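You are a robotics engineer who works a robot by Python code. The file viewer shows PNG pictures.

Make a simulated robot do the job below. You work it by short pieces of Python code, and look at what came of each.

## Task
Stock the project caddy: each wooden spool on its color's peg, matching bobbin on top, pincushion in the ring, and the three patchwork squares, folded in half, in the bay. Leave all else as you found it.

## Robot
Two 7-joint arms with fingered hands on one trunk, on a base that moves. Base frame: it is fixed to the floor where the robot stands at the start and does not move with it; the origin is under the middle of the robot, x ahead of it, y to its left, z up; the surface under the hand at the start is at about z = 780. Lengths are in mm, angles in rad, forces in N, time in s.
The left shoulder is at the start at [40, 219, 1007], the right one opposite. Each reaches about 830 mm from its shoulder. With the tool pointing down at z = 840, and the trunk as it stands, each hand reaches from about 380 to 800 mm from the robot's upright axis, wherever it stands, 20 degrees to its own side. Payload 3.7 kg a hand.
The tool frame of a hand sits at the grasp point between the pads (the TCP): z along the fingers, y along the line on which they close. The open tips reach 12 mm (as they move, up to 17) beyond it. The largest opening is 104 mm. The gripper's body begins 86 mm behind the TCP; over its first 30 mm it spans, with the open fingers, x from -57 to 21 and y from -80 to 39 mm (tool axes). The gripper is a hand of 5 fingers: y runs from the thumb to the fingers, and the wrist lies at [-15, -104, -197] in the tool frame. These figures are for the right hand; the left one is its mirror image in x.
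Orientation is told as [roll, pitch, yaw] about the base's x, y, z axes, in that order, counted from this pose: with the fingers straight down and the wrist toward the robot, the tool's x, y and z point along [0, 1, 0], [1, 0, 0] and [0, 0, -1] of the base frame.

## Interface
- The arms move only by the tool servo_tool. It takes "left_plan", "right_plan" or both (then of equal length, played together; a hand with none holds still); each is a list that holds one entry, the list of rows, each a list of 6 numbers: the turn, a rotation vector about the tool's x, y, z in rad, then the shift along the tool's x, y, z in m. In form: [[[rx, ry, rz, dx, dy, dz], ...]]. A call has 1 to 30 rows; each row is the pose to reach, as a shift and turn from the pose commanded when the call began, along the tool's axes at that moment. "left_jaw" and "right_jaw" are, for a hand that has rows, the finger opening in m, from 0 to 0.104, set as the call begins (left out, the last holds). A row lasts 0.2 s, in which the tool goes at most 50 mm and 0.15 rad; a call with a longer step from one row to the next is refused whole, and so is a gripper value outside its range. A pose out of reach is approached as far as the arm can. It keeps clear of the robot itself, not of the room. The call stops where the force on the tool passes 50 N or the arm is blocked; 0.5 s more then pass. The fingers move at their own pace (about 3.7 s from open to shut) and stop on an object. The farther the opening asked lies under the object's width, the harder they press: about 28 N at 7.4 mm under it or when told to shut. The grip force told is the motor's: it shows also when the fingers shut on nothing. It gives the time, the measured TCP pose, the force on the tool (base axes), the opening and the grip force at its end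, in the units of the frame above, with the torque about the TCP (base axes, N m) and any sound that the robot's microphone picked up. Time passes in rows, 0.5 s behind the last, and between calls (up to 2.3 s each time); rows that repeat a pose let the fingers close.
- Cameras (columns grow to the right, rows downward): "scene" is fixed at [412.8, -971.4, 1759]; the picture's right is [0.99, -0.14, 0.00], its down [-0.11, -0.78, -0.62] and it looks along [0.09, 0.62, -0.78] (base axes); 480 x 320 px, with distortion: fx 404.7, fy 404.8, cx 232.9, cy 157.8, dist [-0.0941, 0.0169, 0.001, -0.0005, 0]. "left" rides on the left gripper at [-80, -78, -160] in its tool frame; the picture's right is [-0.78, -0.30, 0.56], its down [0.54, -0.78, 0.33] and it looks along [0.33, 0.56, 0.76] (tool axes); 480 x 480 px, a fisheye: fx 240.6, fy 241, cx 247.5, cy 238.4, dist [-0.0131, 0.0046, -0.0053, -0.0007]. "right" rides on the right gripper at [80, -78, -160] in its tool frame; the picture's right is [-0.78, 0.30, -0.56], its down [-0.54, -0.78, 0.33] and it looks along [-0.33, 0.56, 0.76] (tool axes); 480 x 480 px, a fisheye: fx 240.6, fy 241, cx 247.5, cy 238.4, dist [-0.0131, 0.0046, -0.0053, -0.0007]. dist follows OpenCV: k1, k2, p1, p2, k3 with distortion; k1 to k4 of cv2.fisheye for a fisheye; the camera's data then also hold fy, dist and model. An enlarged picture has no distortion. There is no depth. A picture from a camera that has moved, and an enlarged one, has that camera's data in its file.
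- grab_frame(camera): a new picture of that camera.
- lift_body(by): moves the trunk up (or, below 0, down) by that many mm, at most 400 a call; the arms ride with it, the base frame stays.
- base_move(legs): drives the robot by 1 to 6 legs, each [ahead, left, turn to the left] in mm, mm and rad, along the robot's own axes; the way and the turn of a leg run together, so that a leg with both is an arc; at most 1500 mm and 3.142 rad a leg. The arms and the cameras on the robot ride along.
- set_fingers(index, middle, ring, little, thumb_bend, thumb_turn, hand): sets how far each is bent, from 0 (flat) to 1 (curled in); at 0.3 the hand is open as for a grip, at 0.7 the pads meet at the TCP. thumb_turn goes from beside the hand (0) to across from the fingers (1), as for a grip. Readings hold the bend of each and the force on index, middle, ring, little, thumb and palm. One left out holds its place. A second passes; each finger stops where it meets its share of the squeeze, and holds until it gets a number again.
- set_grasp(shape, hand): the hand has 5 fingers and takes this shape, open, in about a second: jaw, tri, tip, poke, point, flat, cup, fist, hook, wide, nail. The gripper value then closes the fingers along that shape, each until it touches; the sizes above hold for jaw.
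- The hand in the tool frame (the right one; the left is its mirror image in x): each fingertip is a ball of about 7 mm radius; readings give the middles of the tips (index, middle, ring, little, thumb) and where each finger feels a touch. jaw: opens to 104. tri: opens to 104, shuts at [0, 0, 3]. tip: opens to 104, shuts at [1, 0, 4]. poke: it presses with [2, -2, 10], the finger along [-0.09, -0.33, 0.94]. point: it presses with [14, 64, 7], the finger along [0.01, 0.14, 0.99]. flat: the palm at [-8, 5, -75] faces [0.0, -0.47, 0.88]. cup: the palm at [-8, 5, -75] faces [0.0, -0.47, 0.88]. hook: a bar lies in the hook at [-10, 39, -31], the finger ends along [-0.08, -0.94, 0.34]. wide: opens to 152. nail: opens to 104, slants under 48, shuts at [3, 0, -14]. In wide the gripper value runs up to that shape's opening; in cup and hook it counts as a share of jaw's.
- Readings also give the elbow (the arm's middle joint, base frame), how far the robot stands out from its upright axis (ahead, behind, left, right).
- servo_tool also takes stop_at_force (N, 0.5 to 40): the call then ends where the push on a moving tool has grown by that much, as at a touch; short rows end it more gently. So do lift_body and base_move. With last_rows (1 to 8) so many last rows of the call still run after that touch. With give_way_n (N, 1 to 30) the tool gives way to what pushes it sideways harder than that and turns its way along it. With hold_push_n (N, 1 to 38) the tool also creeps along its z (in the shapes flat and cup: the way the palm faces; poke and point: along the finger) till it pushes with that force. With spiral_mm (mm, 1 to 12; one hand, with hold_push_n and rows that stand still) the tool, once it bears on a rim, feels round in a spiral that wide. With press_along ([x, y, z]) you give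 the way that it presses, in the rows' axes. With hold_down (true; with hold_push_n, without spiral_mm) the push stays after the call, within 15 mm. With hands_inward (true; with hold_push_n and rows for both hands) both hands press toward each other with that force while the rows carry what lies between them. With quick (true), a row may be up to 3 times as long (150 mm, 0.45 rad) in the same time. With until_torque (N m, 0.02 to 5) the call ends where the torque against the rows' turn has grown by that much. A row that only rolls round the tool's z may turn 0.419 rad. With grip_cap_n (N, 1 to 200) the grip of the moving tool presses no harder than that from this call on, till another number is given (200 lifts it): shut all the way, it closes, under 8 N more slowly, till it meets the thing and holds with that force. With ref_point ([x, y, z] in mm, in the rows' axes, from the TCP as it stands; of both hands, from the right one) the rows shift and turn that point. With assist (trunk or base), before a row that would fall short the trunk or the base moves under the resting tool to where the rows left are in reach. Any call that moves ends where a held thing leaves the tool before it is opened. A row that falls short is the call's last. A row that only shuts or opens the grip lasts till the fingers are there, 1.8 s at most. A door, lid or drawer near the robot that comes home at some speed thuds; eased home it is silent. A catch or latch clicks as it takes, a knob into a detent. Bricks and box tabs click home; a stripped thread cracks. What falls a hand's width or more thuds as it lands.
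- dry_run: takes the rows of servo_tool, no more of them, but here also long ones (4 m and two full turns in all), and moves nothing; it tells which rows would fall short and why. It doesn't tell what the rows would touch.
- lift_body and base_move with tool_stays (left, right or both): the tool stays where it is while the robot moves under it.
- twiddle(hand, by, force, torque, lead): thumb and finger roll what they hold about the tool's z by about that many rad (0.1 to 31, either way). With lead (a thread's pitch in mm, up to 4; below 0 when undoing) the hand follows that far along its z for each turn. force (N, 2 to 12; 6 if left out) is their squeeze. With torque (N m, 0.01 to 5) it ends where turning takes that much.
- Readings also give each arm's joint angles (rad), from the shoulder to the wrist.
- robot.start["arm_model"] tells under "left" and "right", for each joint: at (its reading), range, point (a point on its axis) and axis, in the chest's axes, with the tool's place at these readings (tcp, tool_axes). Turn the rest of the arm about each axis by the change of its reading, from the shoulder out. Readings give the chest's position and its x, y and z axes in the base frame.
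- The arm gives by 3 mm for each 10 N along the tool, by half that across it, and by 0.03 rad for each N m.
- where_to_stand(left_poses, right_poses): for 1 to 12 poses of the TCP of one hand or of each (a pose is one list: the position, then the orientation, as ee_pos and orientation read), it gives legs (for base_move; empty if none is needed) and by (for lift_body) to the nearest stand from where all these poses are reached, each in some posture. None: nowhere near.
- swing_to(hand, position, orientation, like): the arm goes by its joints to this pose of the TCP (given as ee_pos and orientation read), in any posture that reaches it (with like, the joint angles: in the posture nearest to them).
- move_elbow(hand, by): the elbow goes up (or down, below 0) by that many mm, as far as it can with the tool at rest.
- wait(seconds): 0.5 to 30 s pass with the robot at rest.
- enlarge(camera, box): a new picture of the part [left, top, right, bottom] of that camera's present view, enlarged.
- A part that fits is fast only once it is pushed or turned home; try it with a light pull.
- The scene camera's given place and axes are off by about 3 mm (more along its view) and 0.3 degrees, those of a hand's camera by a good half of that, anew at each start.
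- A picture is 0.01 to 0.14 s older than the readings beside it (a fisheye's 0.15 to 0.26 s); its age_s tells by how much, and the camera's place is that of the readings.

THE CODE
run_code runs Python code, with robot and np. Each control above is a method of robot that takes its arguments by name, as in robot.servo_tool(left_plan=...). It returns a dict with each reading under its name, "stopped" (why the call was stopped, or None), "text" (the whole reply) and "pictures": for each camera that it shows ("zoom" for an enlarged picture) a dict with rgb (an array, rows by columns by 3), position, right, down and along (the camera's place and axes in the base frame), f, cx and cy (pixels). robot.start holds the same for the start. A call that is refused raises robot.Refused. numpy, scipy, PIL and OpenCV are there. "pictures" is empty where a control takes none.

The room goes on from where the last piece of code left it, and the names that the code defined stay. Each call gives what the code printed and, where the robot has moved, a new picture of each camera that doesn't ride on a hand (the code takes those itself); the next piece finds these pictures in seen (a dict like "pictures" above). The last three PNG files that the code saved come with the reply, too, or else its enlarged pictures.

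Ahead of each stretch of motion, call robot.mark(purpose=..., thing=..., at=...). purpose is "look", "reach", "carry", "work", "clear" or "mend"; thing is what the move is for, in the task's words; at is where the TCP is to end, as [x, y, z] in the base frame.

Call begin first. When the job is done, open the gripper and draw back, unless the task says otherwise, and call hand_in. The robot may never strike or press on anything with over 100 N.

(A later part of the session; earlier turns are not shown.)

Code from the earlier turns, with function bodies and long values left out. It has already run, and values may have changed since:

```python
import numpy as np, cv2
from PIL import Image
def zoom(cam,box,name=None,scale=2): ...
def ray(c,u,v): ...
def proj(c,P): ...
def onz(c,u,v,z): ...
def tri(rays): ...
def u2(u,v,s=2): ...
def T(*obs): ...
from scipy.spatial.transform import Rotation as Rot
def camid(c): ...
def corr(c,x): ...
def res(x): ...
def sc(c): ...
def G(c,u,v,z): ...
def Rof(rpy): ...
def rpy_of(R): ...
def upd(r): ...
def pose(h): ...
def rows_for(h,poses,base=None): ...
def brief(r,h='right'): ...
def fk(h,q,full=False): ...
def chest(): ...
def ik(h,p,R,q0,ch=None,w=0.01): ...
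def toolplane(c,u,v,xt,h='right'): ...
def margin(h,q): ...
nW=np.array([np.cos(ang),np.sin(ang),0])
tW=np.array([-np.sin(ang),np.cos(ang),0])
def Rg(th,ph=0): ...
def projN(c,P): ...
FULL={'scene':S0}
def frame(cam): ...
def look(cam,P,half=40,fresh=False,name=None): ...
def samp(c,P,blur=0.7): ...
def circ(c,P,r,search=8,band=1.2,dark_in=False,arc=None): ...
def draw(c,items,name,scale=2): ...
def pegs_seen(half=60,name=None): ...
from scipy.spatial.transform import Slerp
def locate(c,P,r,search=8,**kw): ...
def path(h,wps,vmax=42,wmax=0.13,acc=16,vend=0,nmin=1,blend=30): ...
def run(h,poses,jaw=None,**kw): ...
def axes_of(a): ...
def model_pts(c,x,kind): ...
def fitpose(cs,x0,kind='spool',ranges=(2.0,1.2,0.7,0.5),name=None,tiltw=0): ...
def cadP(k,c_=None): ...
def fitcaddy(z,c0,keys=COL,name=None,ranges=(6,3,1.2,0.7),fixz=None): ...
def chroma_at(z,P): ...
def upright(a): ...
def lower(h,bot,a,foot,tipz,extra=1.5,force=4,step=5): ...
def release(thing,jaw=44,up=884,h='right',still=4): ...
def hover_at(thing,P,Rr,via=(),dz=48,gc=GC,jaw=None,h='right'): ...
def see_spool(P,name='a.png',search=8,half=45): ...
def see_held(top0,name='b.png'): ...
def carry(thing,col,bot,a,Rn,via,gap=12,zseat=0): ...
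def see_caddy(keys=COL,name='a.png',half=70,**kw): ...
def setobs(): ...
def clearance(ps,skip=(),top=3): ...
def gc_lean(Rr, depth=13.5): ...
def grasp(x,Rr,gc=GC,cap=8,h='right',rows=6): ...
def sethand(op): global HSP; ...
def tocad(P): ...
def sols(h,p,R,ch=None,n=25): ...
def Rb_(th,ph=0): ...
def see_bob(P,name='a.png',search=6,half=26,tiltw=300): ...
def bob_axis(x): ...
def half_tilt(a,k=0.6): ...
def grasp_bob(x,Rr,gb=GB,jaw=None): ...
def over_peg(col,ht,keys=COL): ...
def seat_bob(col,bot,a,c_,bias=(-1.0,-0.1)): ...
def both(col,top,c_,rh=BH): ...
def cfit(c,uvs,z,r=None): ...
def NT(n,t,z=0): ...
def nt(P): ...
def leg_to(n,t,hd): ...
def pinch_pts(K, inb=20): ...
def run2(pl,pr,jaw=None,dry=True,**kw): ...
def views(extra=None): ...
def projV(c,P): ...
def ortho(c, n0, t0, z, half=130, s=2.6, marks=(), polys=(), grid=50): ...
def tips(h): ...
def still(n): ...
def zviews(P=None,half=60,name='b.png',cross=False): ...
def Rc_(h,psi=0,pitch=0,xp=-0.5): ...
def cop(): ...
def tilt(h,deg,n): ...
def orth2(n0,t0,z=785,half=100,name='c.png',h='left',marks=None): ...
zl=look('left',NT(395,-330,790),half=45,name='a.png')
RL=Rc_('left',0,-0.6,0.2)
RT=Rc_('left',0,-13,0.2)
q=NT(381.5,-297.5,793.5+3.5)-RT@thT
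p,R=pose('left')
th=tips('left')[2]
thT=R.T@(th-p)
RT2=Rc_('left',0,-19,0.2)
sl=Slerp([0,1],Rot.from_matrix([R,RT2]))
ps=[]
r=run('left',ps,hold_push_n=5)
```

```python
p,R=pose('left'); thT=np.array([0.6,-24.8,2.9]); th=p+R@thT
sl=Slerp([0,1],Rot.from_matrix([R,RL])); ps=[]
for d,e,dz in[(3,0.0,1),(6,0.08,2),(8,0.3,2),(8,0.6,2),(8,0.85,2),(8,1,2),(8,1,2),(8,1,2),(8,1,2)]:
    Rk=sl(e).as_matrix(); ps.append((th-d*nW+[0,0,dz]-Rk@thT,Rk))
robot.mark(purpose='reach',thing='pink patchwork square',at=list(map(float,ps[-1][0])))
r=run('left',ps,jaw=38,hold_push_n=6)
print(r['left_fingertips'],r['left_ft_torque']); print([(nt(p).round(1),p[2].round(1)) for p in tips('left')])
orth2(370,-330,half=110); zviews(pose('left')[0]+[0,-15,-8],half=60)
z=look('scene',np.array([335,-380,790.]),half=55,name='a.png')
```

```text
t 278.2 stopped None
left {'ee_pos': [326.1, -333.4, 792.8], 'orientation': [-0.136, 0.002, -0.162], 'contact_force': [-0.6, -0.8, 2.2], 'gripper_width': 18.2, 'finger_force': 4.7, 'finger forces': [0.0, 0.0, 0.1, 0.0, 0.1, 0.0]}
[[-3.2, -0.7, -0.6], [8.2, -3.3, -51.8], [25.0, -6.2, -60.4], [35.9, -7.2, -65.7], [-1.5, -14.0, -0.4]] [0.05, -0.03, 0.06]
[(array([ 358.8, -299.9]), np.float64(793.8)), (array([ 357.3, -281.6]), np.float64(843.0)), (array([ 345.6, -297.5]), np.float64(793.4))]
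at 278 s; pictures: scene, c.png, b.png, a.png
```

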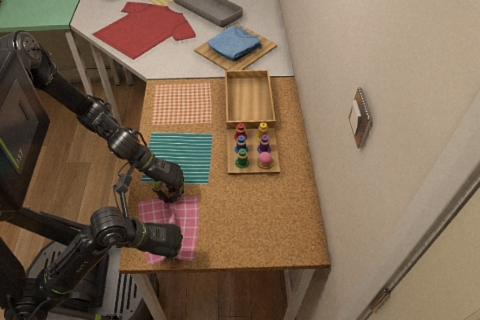

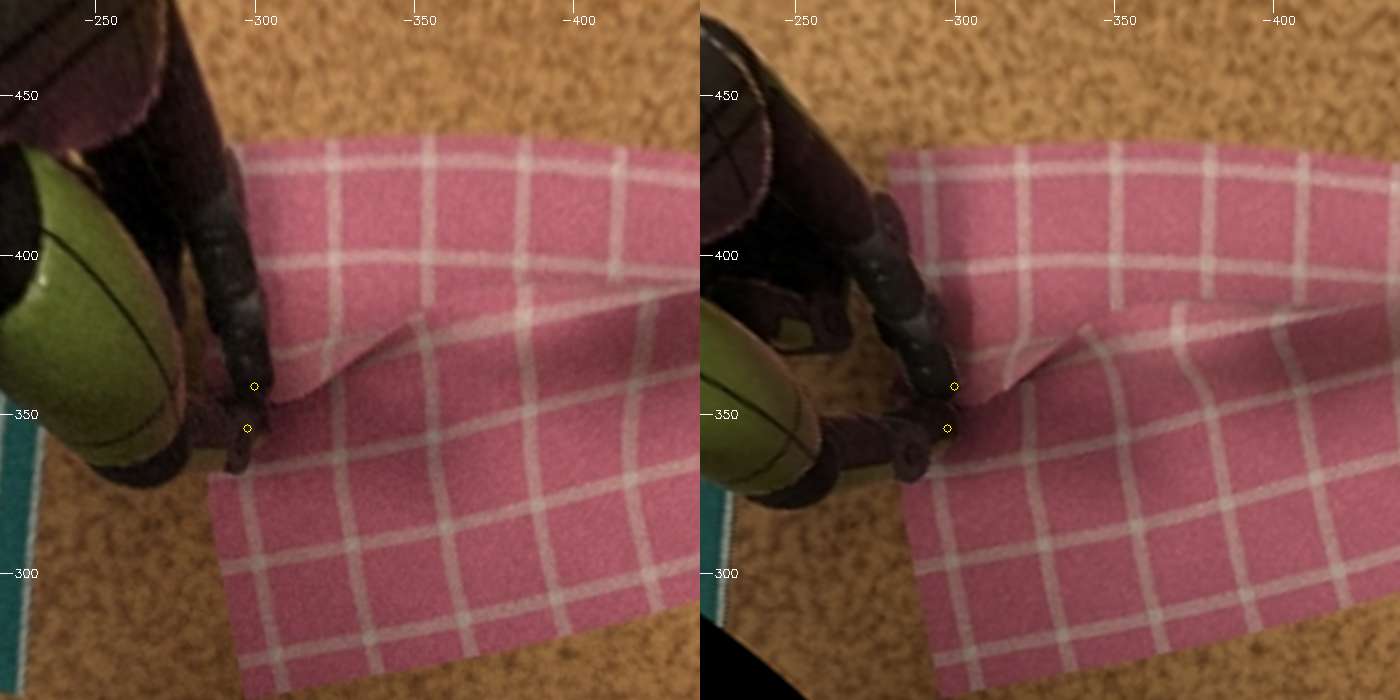

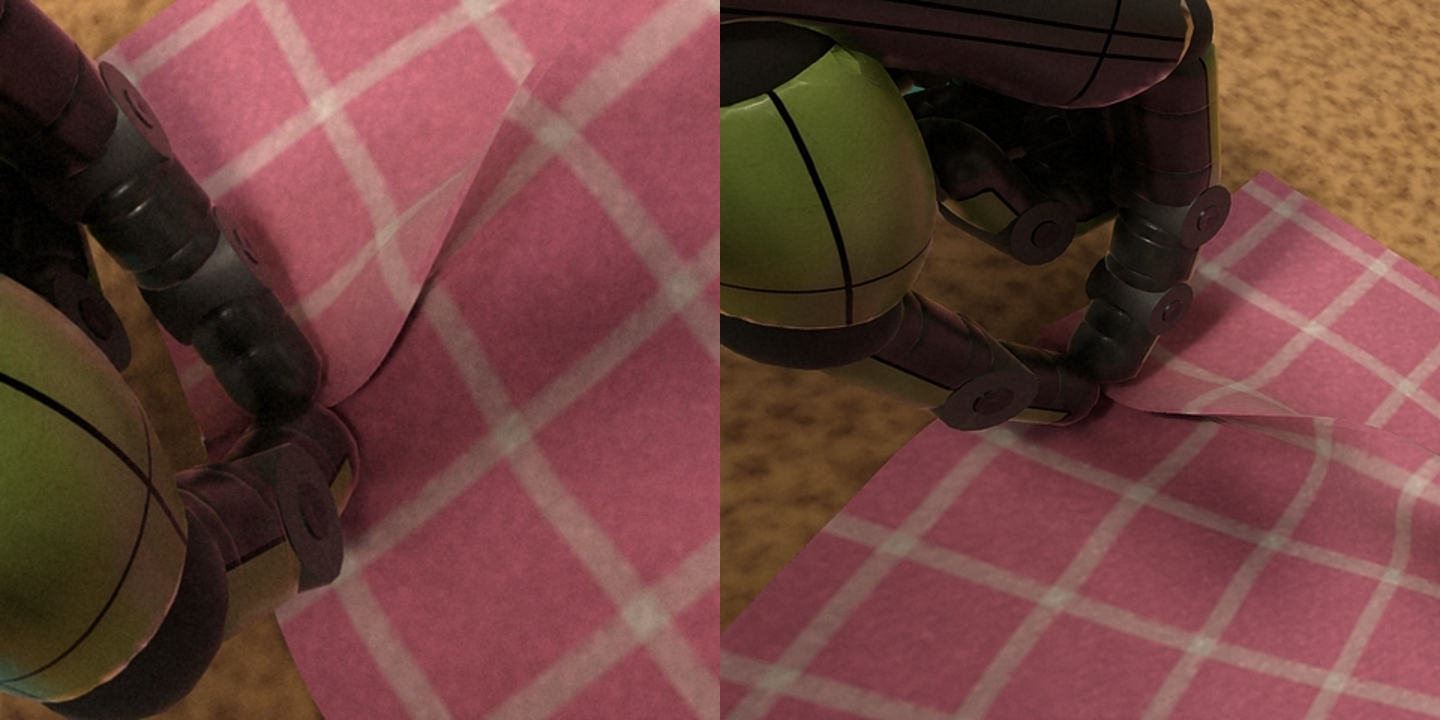

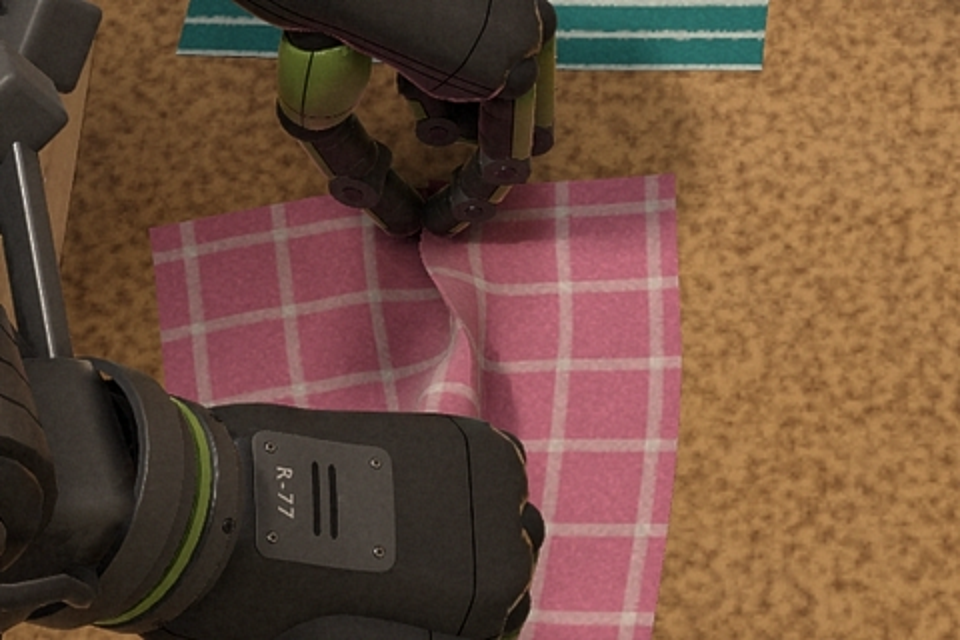

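```python
p,R=pose('left')
robot.mark(purpose='mend',thing='pink patchwork square',at=list(map(float,p+[0,0,3])))
r=run('left',[(p+[0,0,dz],R) for dz in(0.8,1.6,2.3,2.9,2.9,2.9)])
print(r['left_fingertips'],r['left_ft_torque']); print([(nt(p).round(1),p[2].round(1)) for p in tips('left')])
orth2(360,-330,half=110); zviews(pose('left')[0]+[0,-15,-8],half=60)
z=look('scene',np.array([335,-380,790.]),half=55,name='a.png')
```

```text
t 279.8 stopped None
left {'ee_pos': [326.0, -333.4, 794.6], 'orientation': [-0.136, 0.002, -0.162], 'contact_force': [0.4, -0.5, 1.0], 'gripper_width': 7.6, 'finger_force': 1.0, 'finger forces': [0.1, 0.0, 0.0, 0.0, 0.0, 0.0]}
[[-1.7, 2.0, 4.1], [9.0, -4.2, -48.3], [25.4, -7.2, -57.2], [35.5, -7.9, -62.3], [0.5, -18.6, 2.6]] [0.03, 0.04, 0.02]
[(array([ 361.4, -299.2]), np.float64(790.8)), (array([ 356.3, -281.2]), np.float64(841.2)), (array([ 341. , -295.7]), np.float64(792.0))]
at 280 s; pictures: scene, c.png, b.png, a.png
```

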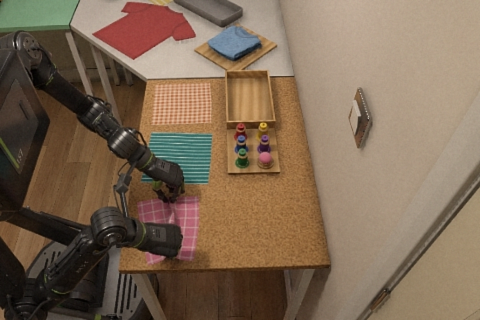

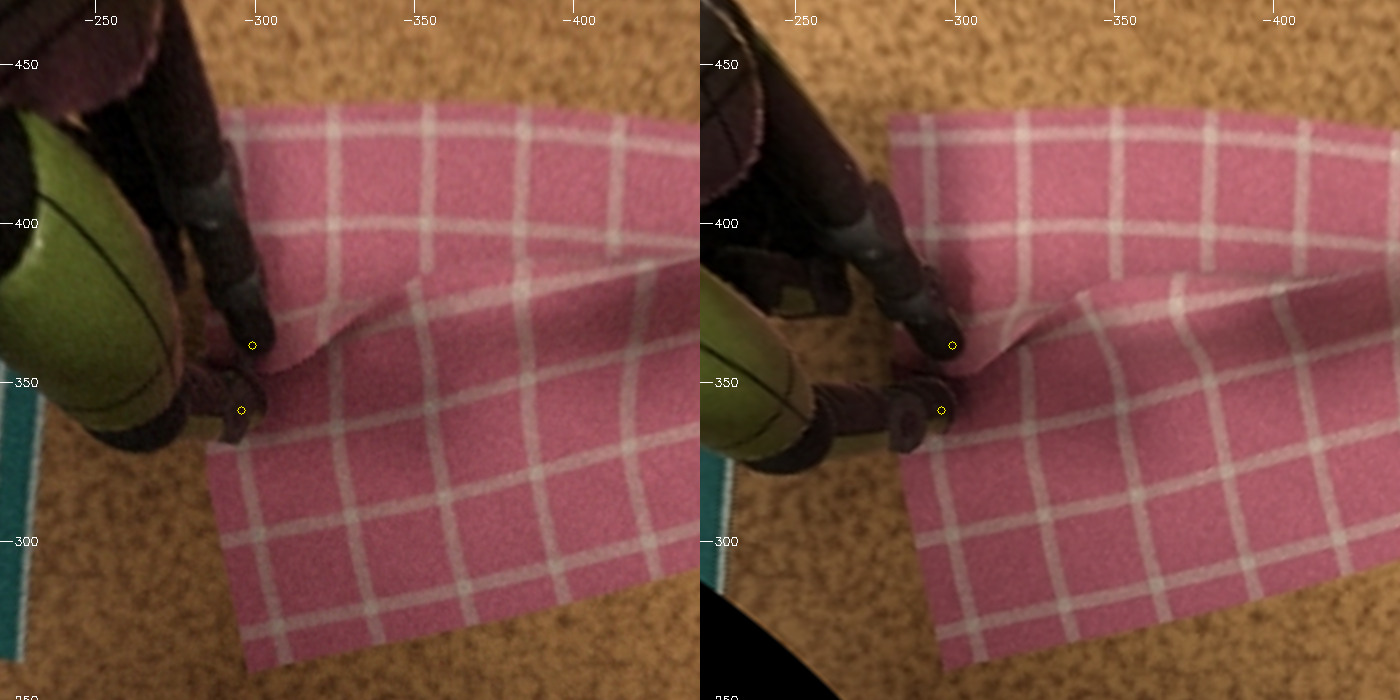

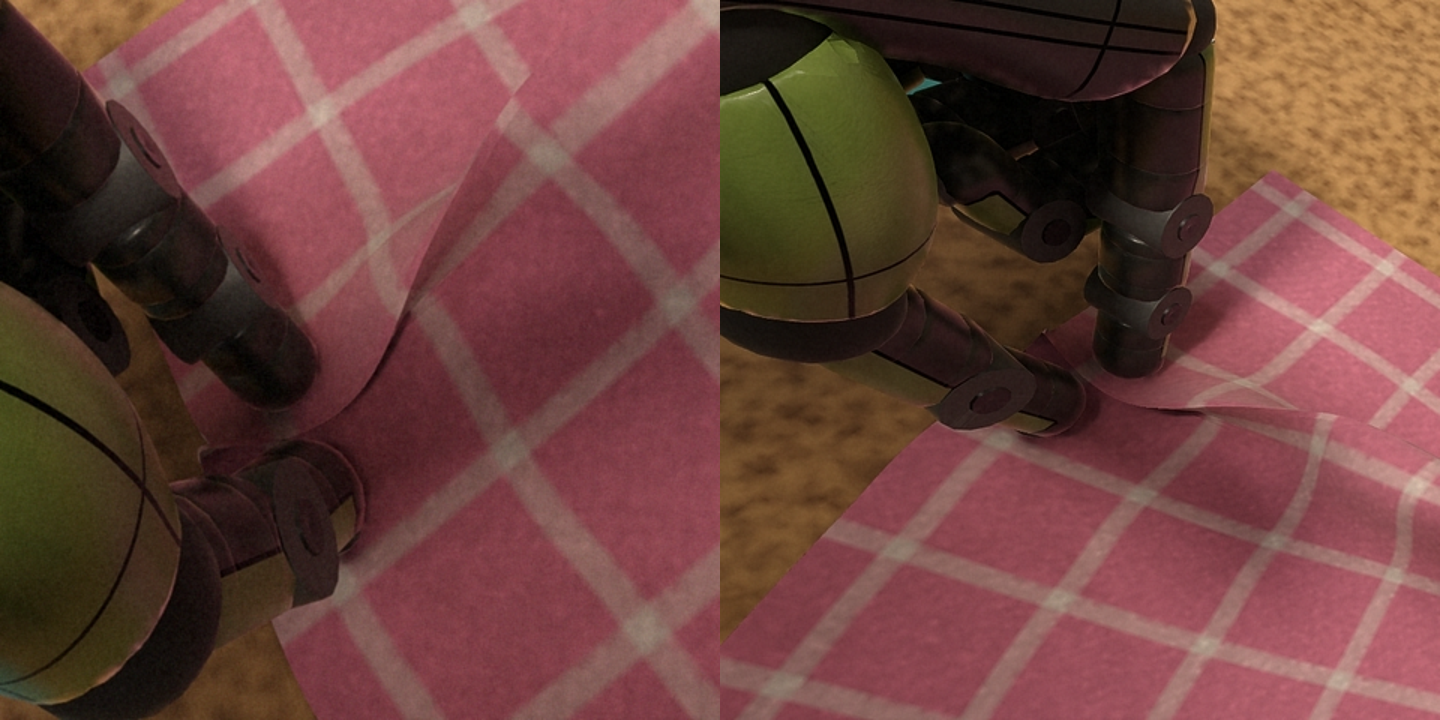

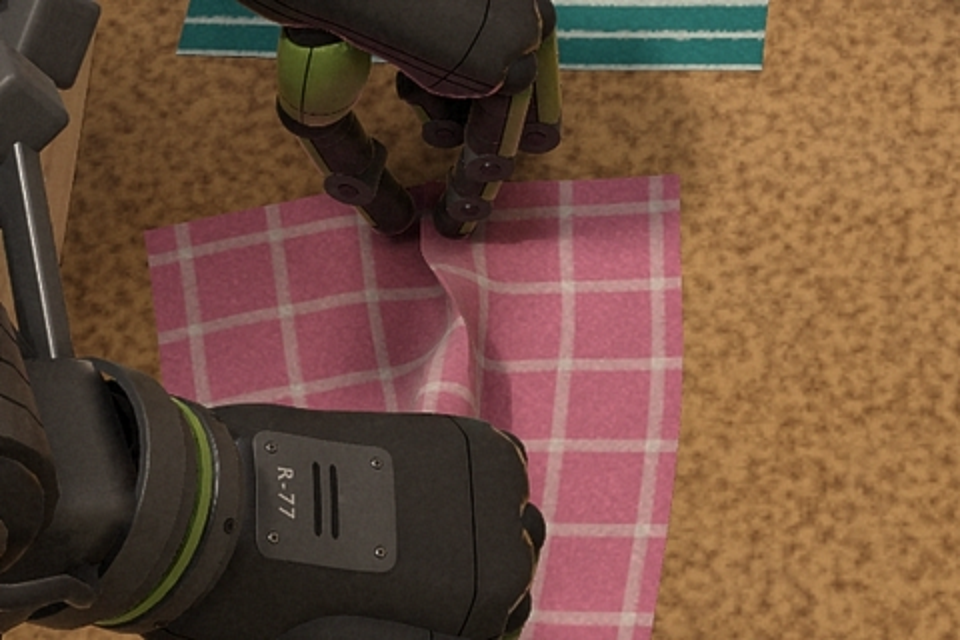

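```python
p,R=pose('left')
r=run('left',[(p,R)]*8,jaw=44)
print(r['left_fingertips'],r['left_ft_torque']); print([(nt(p).round(1),p[2].round(1)) for p in tips('left')])
orth2(360,-330,half=110); zviews(pose('left')[0]+[0,-15,-8],half=60)
z=look('scene',np.array([335,-380,790.]),half=55,name='a.png')
```

```text
t 282.1 stopped None
left {'ee_pos': [326.3, -333.7, 795.5], 'orientation': [-0.136, 0.002, -0.162], 'contact_force': [-0.2, -0.2, 0.3], 'gripper_width': 41.7, 'finger_force': 0.1, 'finger forces': [0.0, 0.0, 0.0, 0.1, 0.1, 0.0]}
[[-0.7, 28.3, 4.1], [8.9, -3.7, -46.4], [25.1, -6.5, -56.3], [35.4, -8.5, -62.0], [-0.3, -28.3, 2.4]] [0.02, -0.01, 0.03]
[(array([ 388.1, -300. ]), np.float64(791.5)), (array([ 357.1, -281.9]), np.float64(840.3)), (array([ 331.6, -296.2]), np.float64(793.2))]
at 282 s; pictures: scene, c.png, b.png, a.png
```

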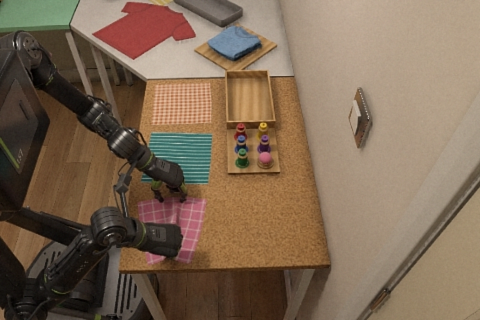

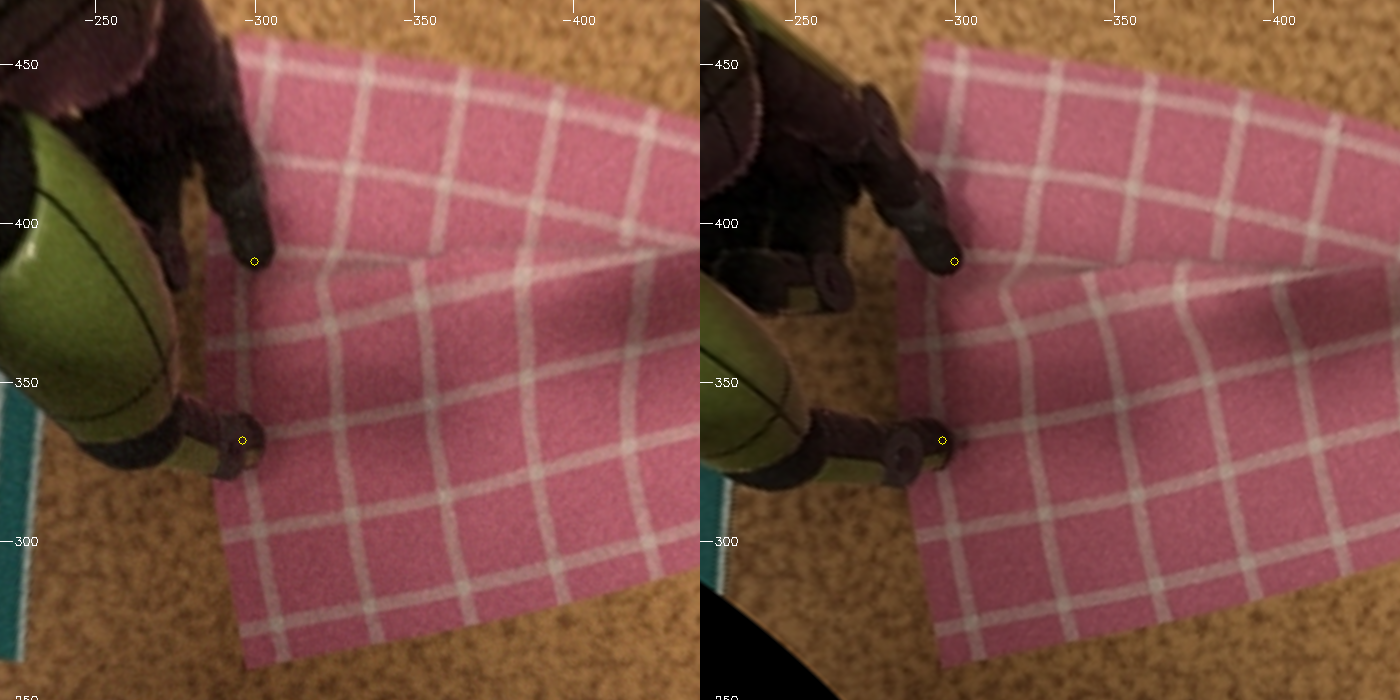

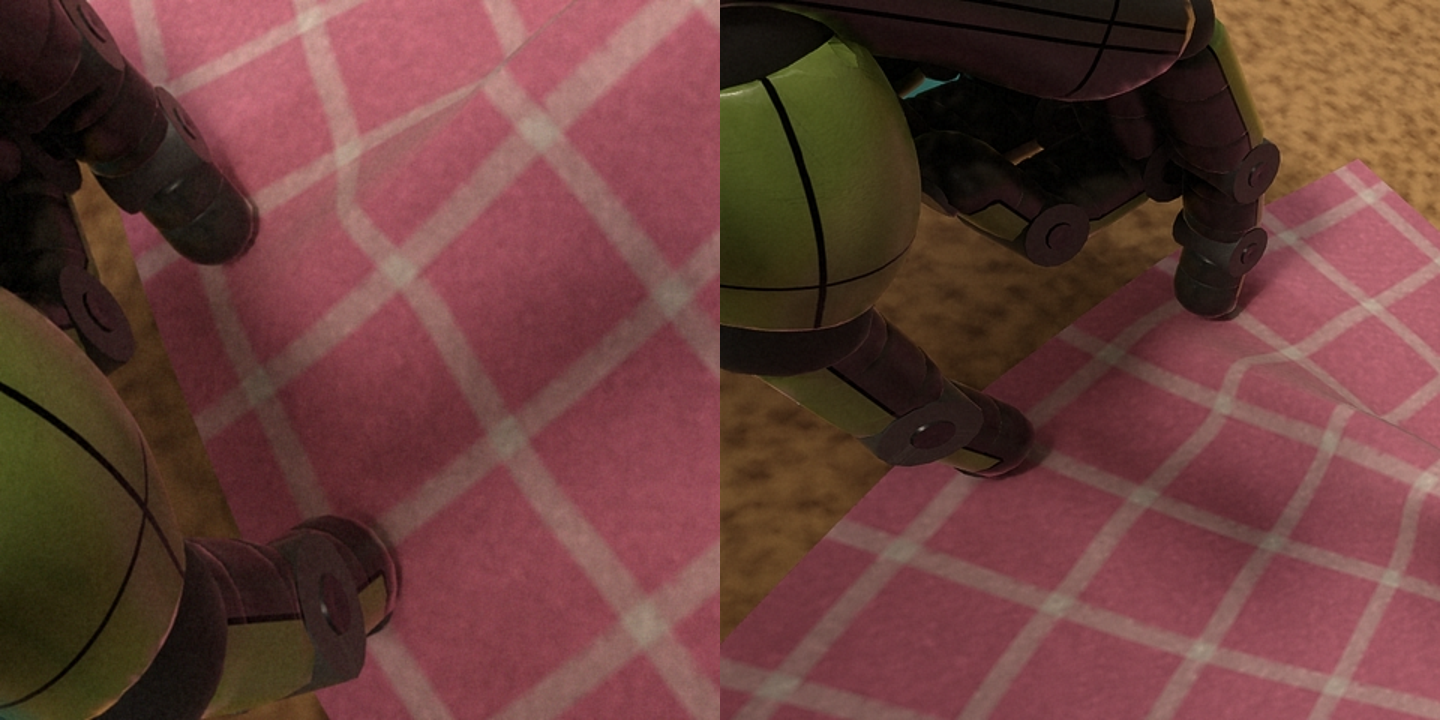

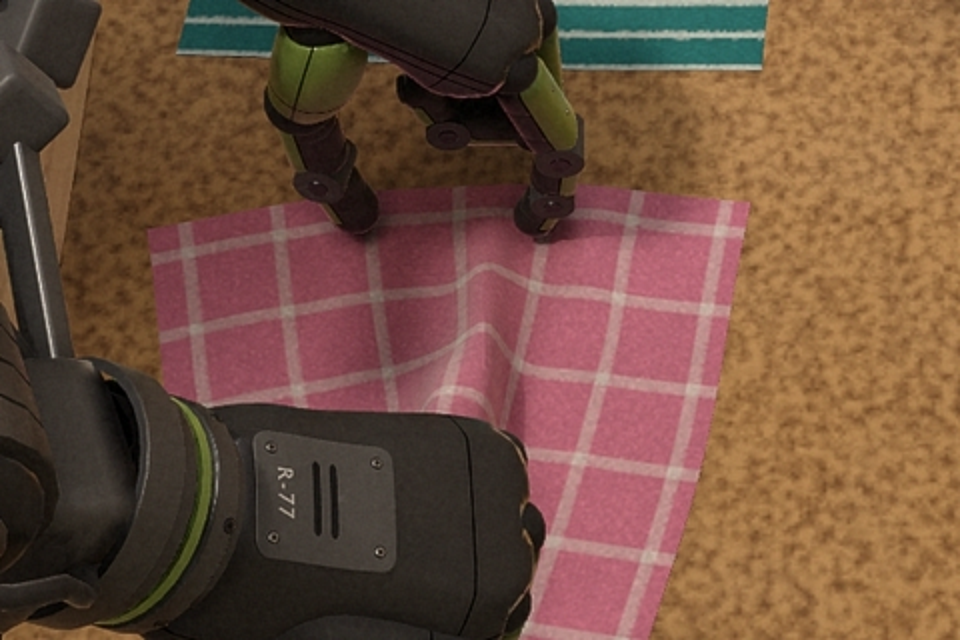

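```python
p,R=pose('left'); R1=Rot.from_rotvec(tW*np.radians(-1.0)).as_matrix()@R; q=p-1.0*nW
robot.mark(purpose='work',thing='pink patchwork square',at=list(map(float,q)))
r=run('left',[(p+[0,0,4],R)]+[(q+[0,0,dz],R1) for dz in(5,4,1.5,-0.6,-0.6)],jaw=26)
print(r['left_fingertips'],r['left_ft_torque']); print([(nt(p).round(1),p[2].round(1)) for p in tips('left')])
orth2(360,-320,half=70); zviews(pose('left')[0]+[0,-10,-8],half=45)
z=look('scene',np.array([330,-350,790.]),half=40,name='a.png')
```

```text
t 283.5 stopped None
left {'ee_pos': [325.8, -333.9, 794.9], 'orientation': [-0.137, -0.012, -0.162], 'contact_force': [0.6, -0.4, 1.4], 'gripper_width': 25.8, 'finger_force': 0.1, 'finger forces': [0.1, 0.0, 0.0, 0.1, 0.0, 0.1]}
[[-1.0, 19.5, 3.4], [8.9, -3.7, -46.4], [25.1, -6.5, -56.3], [35.8, -8.5, -62.0], [-0.5, -19.0, 2.6]] [0.03, 0.02, 0.04]
[(array([ 378.9, -299.9]), np.float64(791.9)), (array([ 356., -282.]), np.float64(839.6)), (array([ 340.5, -297.2]), np.float64(792.2))]
at 284 s; pictures: scene, c.png, b.png, a.png
```

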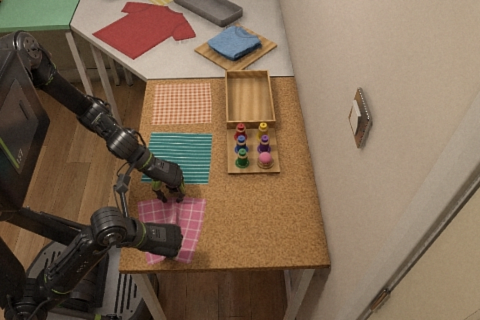

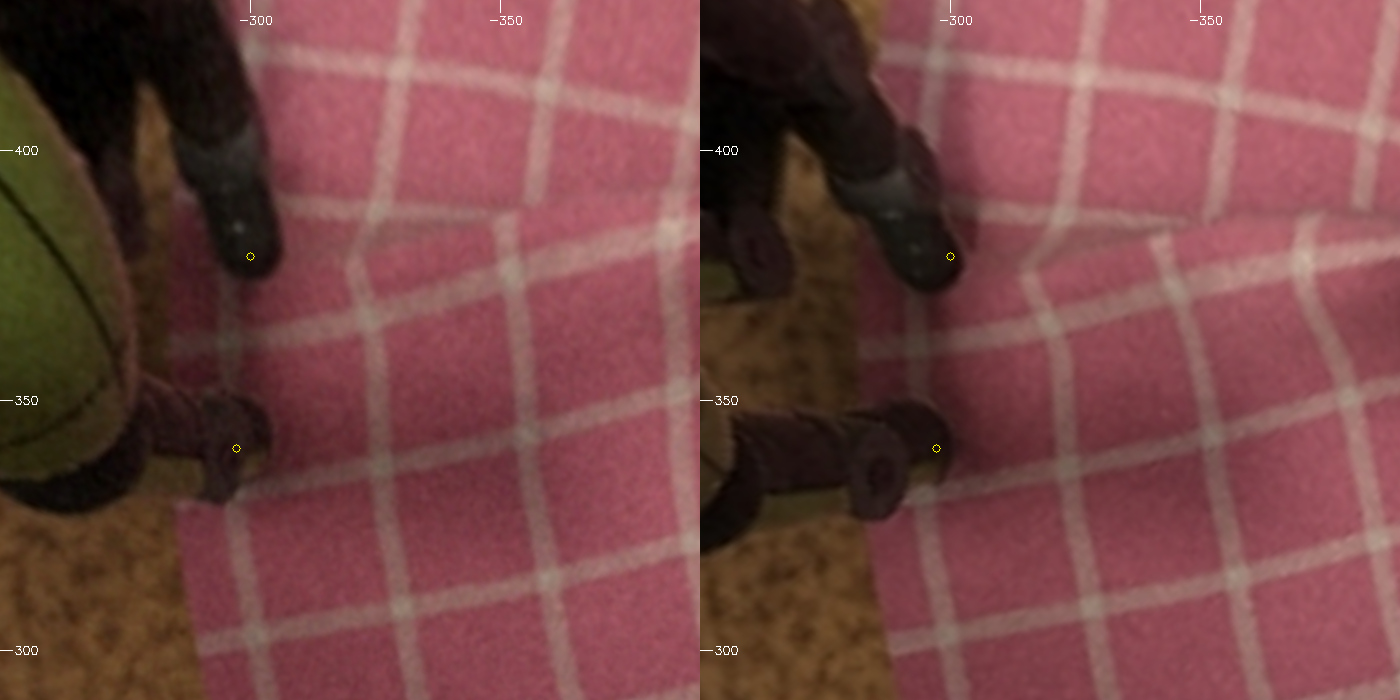

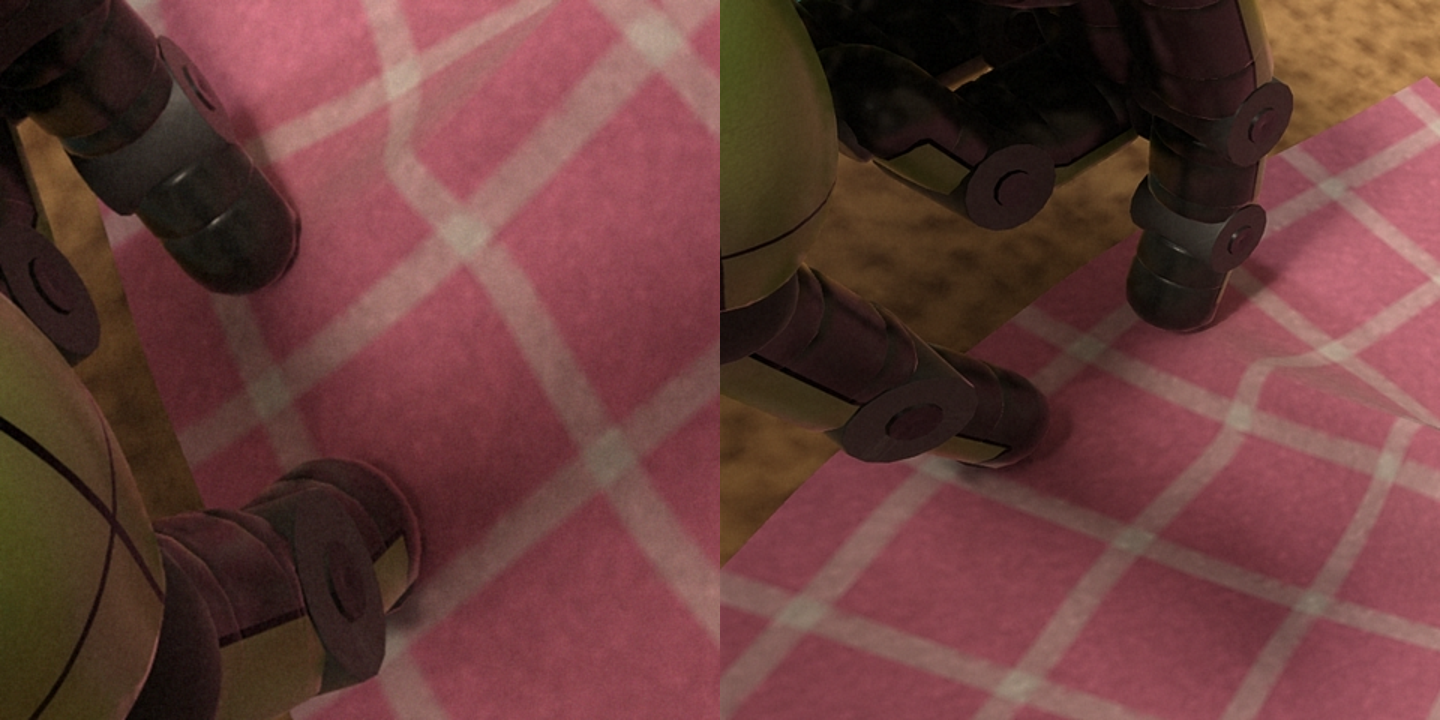

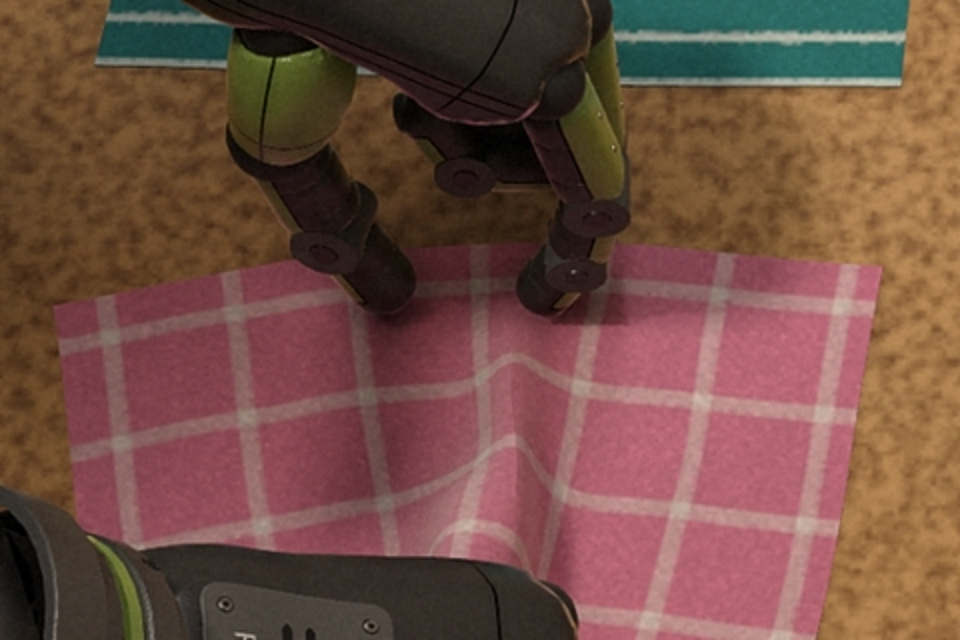

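```python
r=run('left',[pose('left')]*3,jaw=14)
print(r['left_fingertips'],r['left_ft_torque']); print([(nt(p).round(1),p[2].round(1)) for p in tips('left')])
orth2(360,-320,half=70); zviews(pose('left')[0]+[0,-10,-8],half=45)
z=look('scene',np.array([330,-350,790.]),half=40,name='a.png')
```

```text
t 284.7 stopped stopped in row 3 (left hand): the held thing left the tool; the commanded pose is now the measured one
left {'ee_pos': [325.6, -333.9, 794.9], 'orientation': [-0.137, -0.012, -0.162], 'contact_force': [0.2, -0.2, 1.4], 'gripper_width': 12.3, 'finger_force': 0.1, 'finger forces': [0.0, 0.0, 0.0, 0.1, 0.1, 0.0]}
[[-1.1, 12.1, 3.8], [8.8, -3.9, -48.5], [25.1, -6.5, -56.3], [35.8, -8.5, -62.0], [-0.2, -11.7, 2.4]] [0.01, -0.02, 0.03]
[(array([ 371.3, -299.7]), np.float64(791.4)), (array([ 355.6, -281.8]), np.float64(841.7)), (array([ 347.6, -297.3]), np.float64(792.4))]
at 285 s; pictures: scene, c.png, b.png, a.png
```

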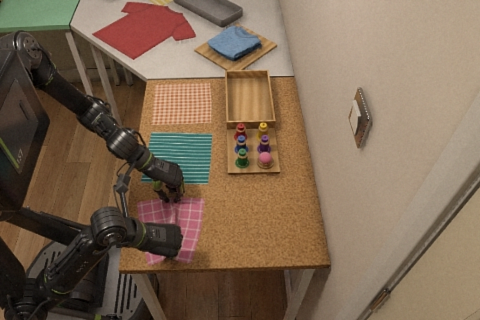

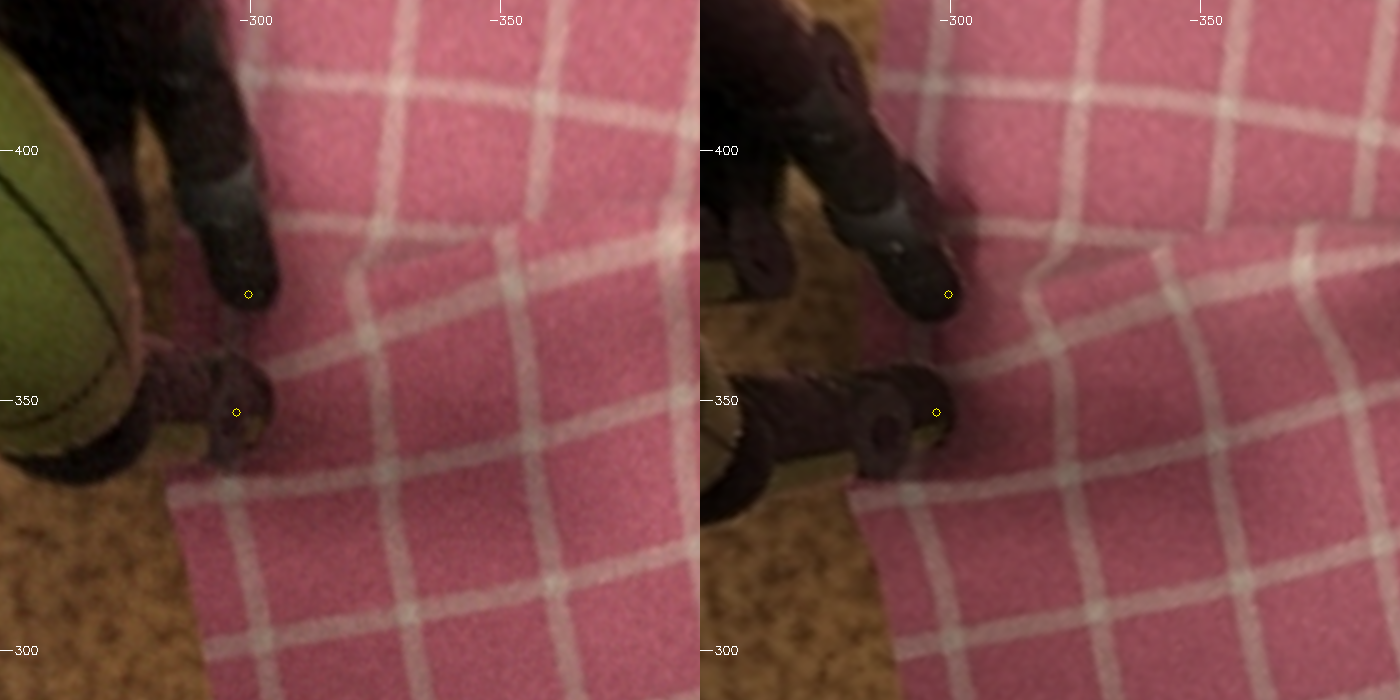

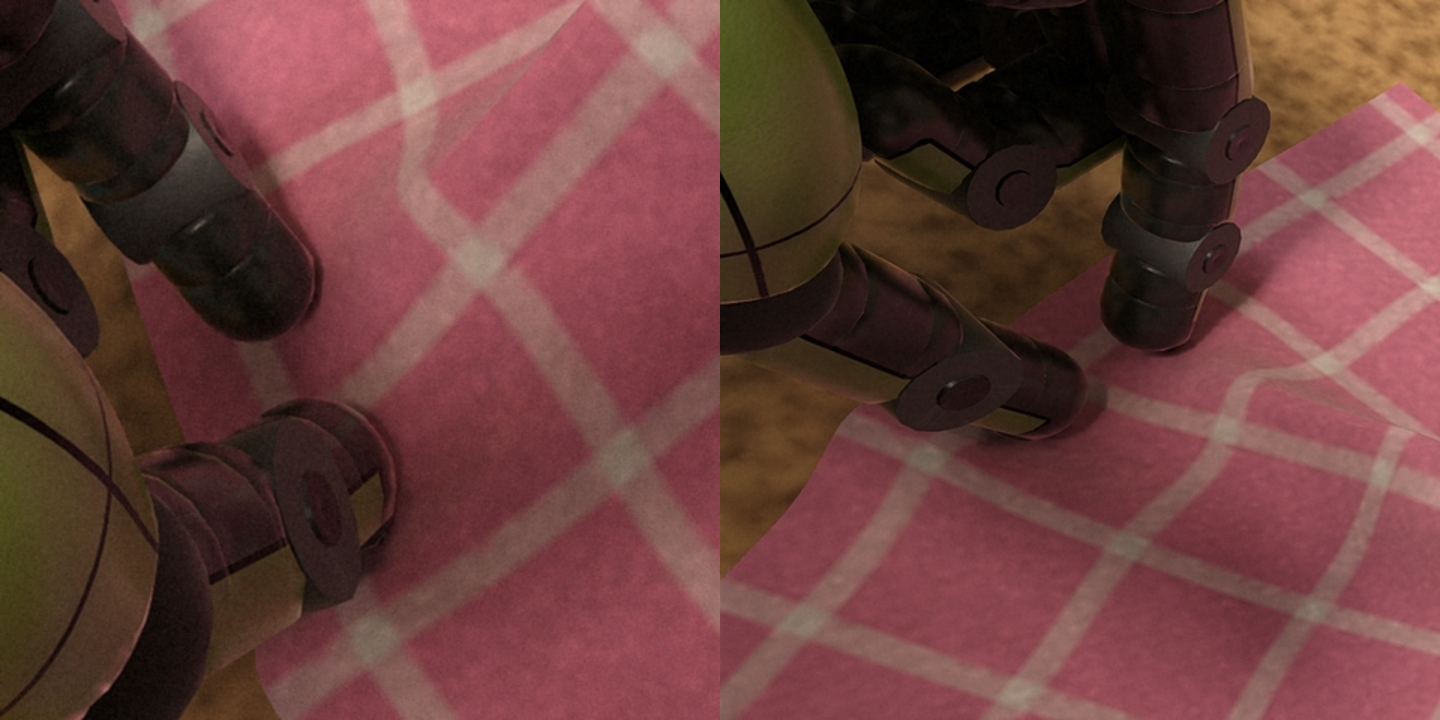

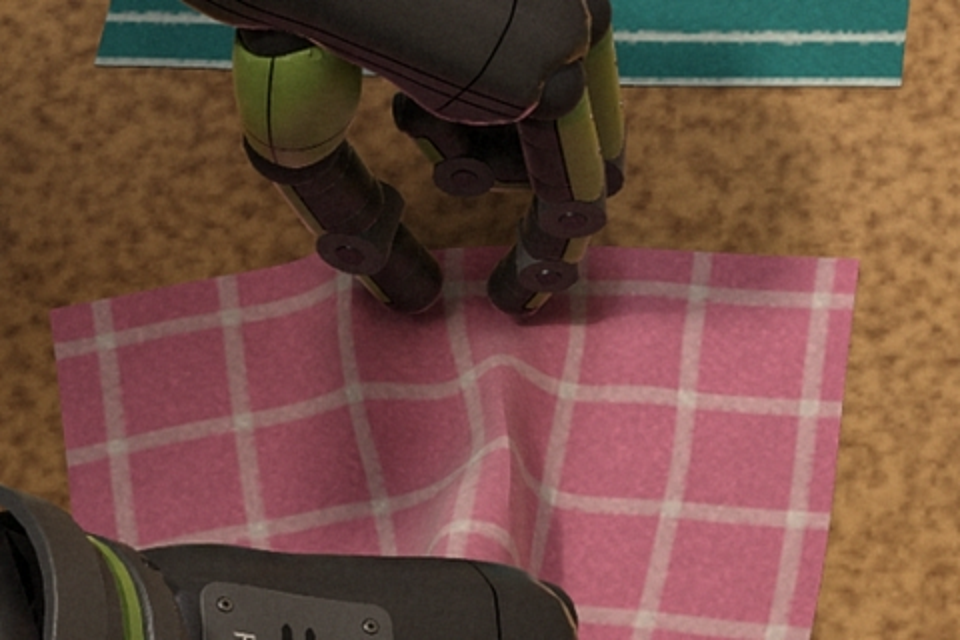

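```python
p,R=pose('left'); R0=Rot.from_rotvec(tW*np.radians(1.0)).as_matrix()@R; R1=Rot.from_rotvec(tW*np.radians(-0.6)).as_matrix()@R
robot.mark(purpose='mend',thing='pink patchwork square',at=list(map(float,p)))
r=run('left',[(p+[0,0,0.2],R0)]*4+[(p+[0,0,-0.6],R1),(p+[0,0,-1.3],R1),(p+[0,0,-1.3],R1),(p+[0,0,-1.3],R1)],jaw=31)
print(r['left_fingertips'],r['left_ft_torque'],r.get('left_mean force')); print([(nt(p).round(1),p[2].round(1)) for p in tips('left')])
orth2(360,-320,half=70); zviews(pose('left')[0]+[0,-10,-8],half=45)
z=look('scene',np.array([330,-350,790.]),half=40,name='a.png')
```

```text
t 286.7 stopped None
left {'ee_pos': [326.8, -333.9, 795.3], 'orientation': [-0.135, -0.019, -0.161], 'contact_force': [1.3, -0.6, 3.5], 'gripper_width': 31.6, 'finger_force': 0.0, 'finger forces': [0.1, 0.0, 0.1, 0.0, 0.0, 0.1]}
[[-0.3, 23.4, 4.8], [8.8, -3.9, -48.5], [25.1, -6.5, -56.3], [35.8, -8.5, -62.0], [0.2, -23.1, 3.2]] [0.06, 0.06, 0.04] [1.06, -0.65, 3.4]
[(array([ 383.8, -299.5]), np.float64(791.0)), (array([ 356.5, -281.8]), np.float64(842.1)), (array([ 337.4, -296.3]), np.float64(791.7))]
at 287 s; pictures: scene, c.png, b.png, a.png
```

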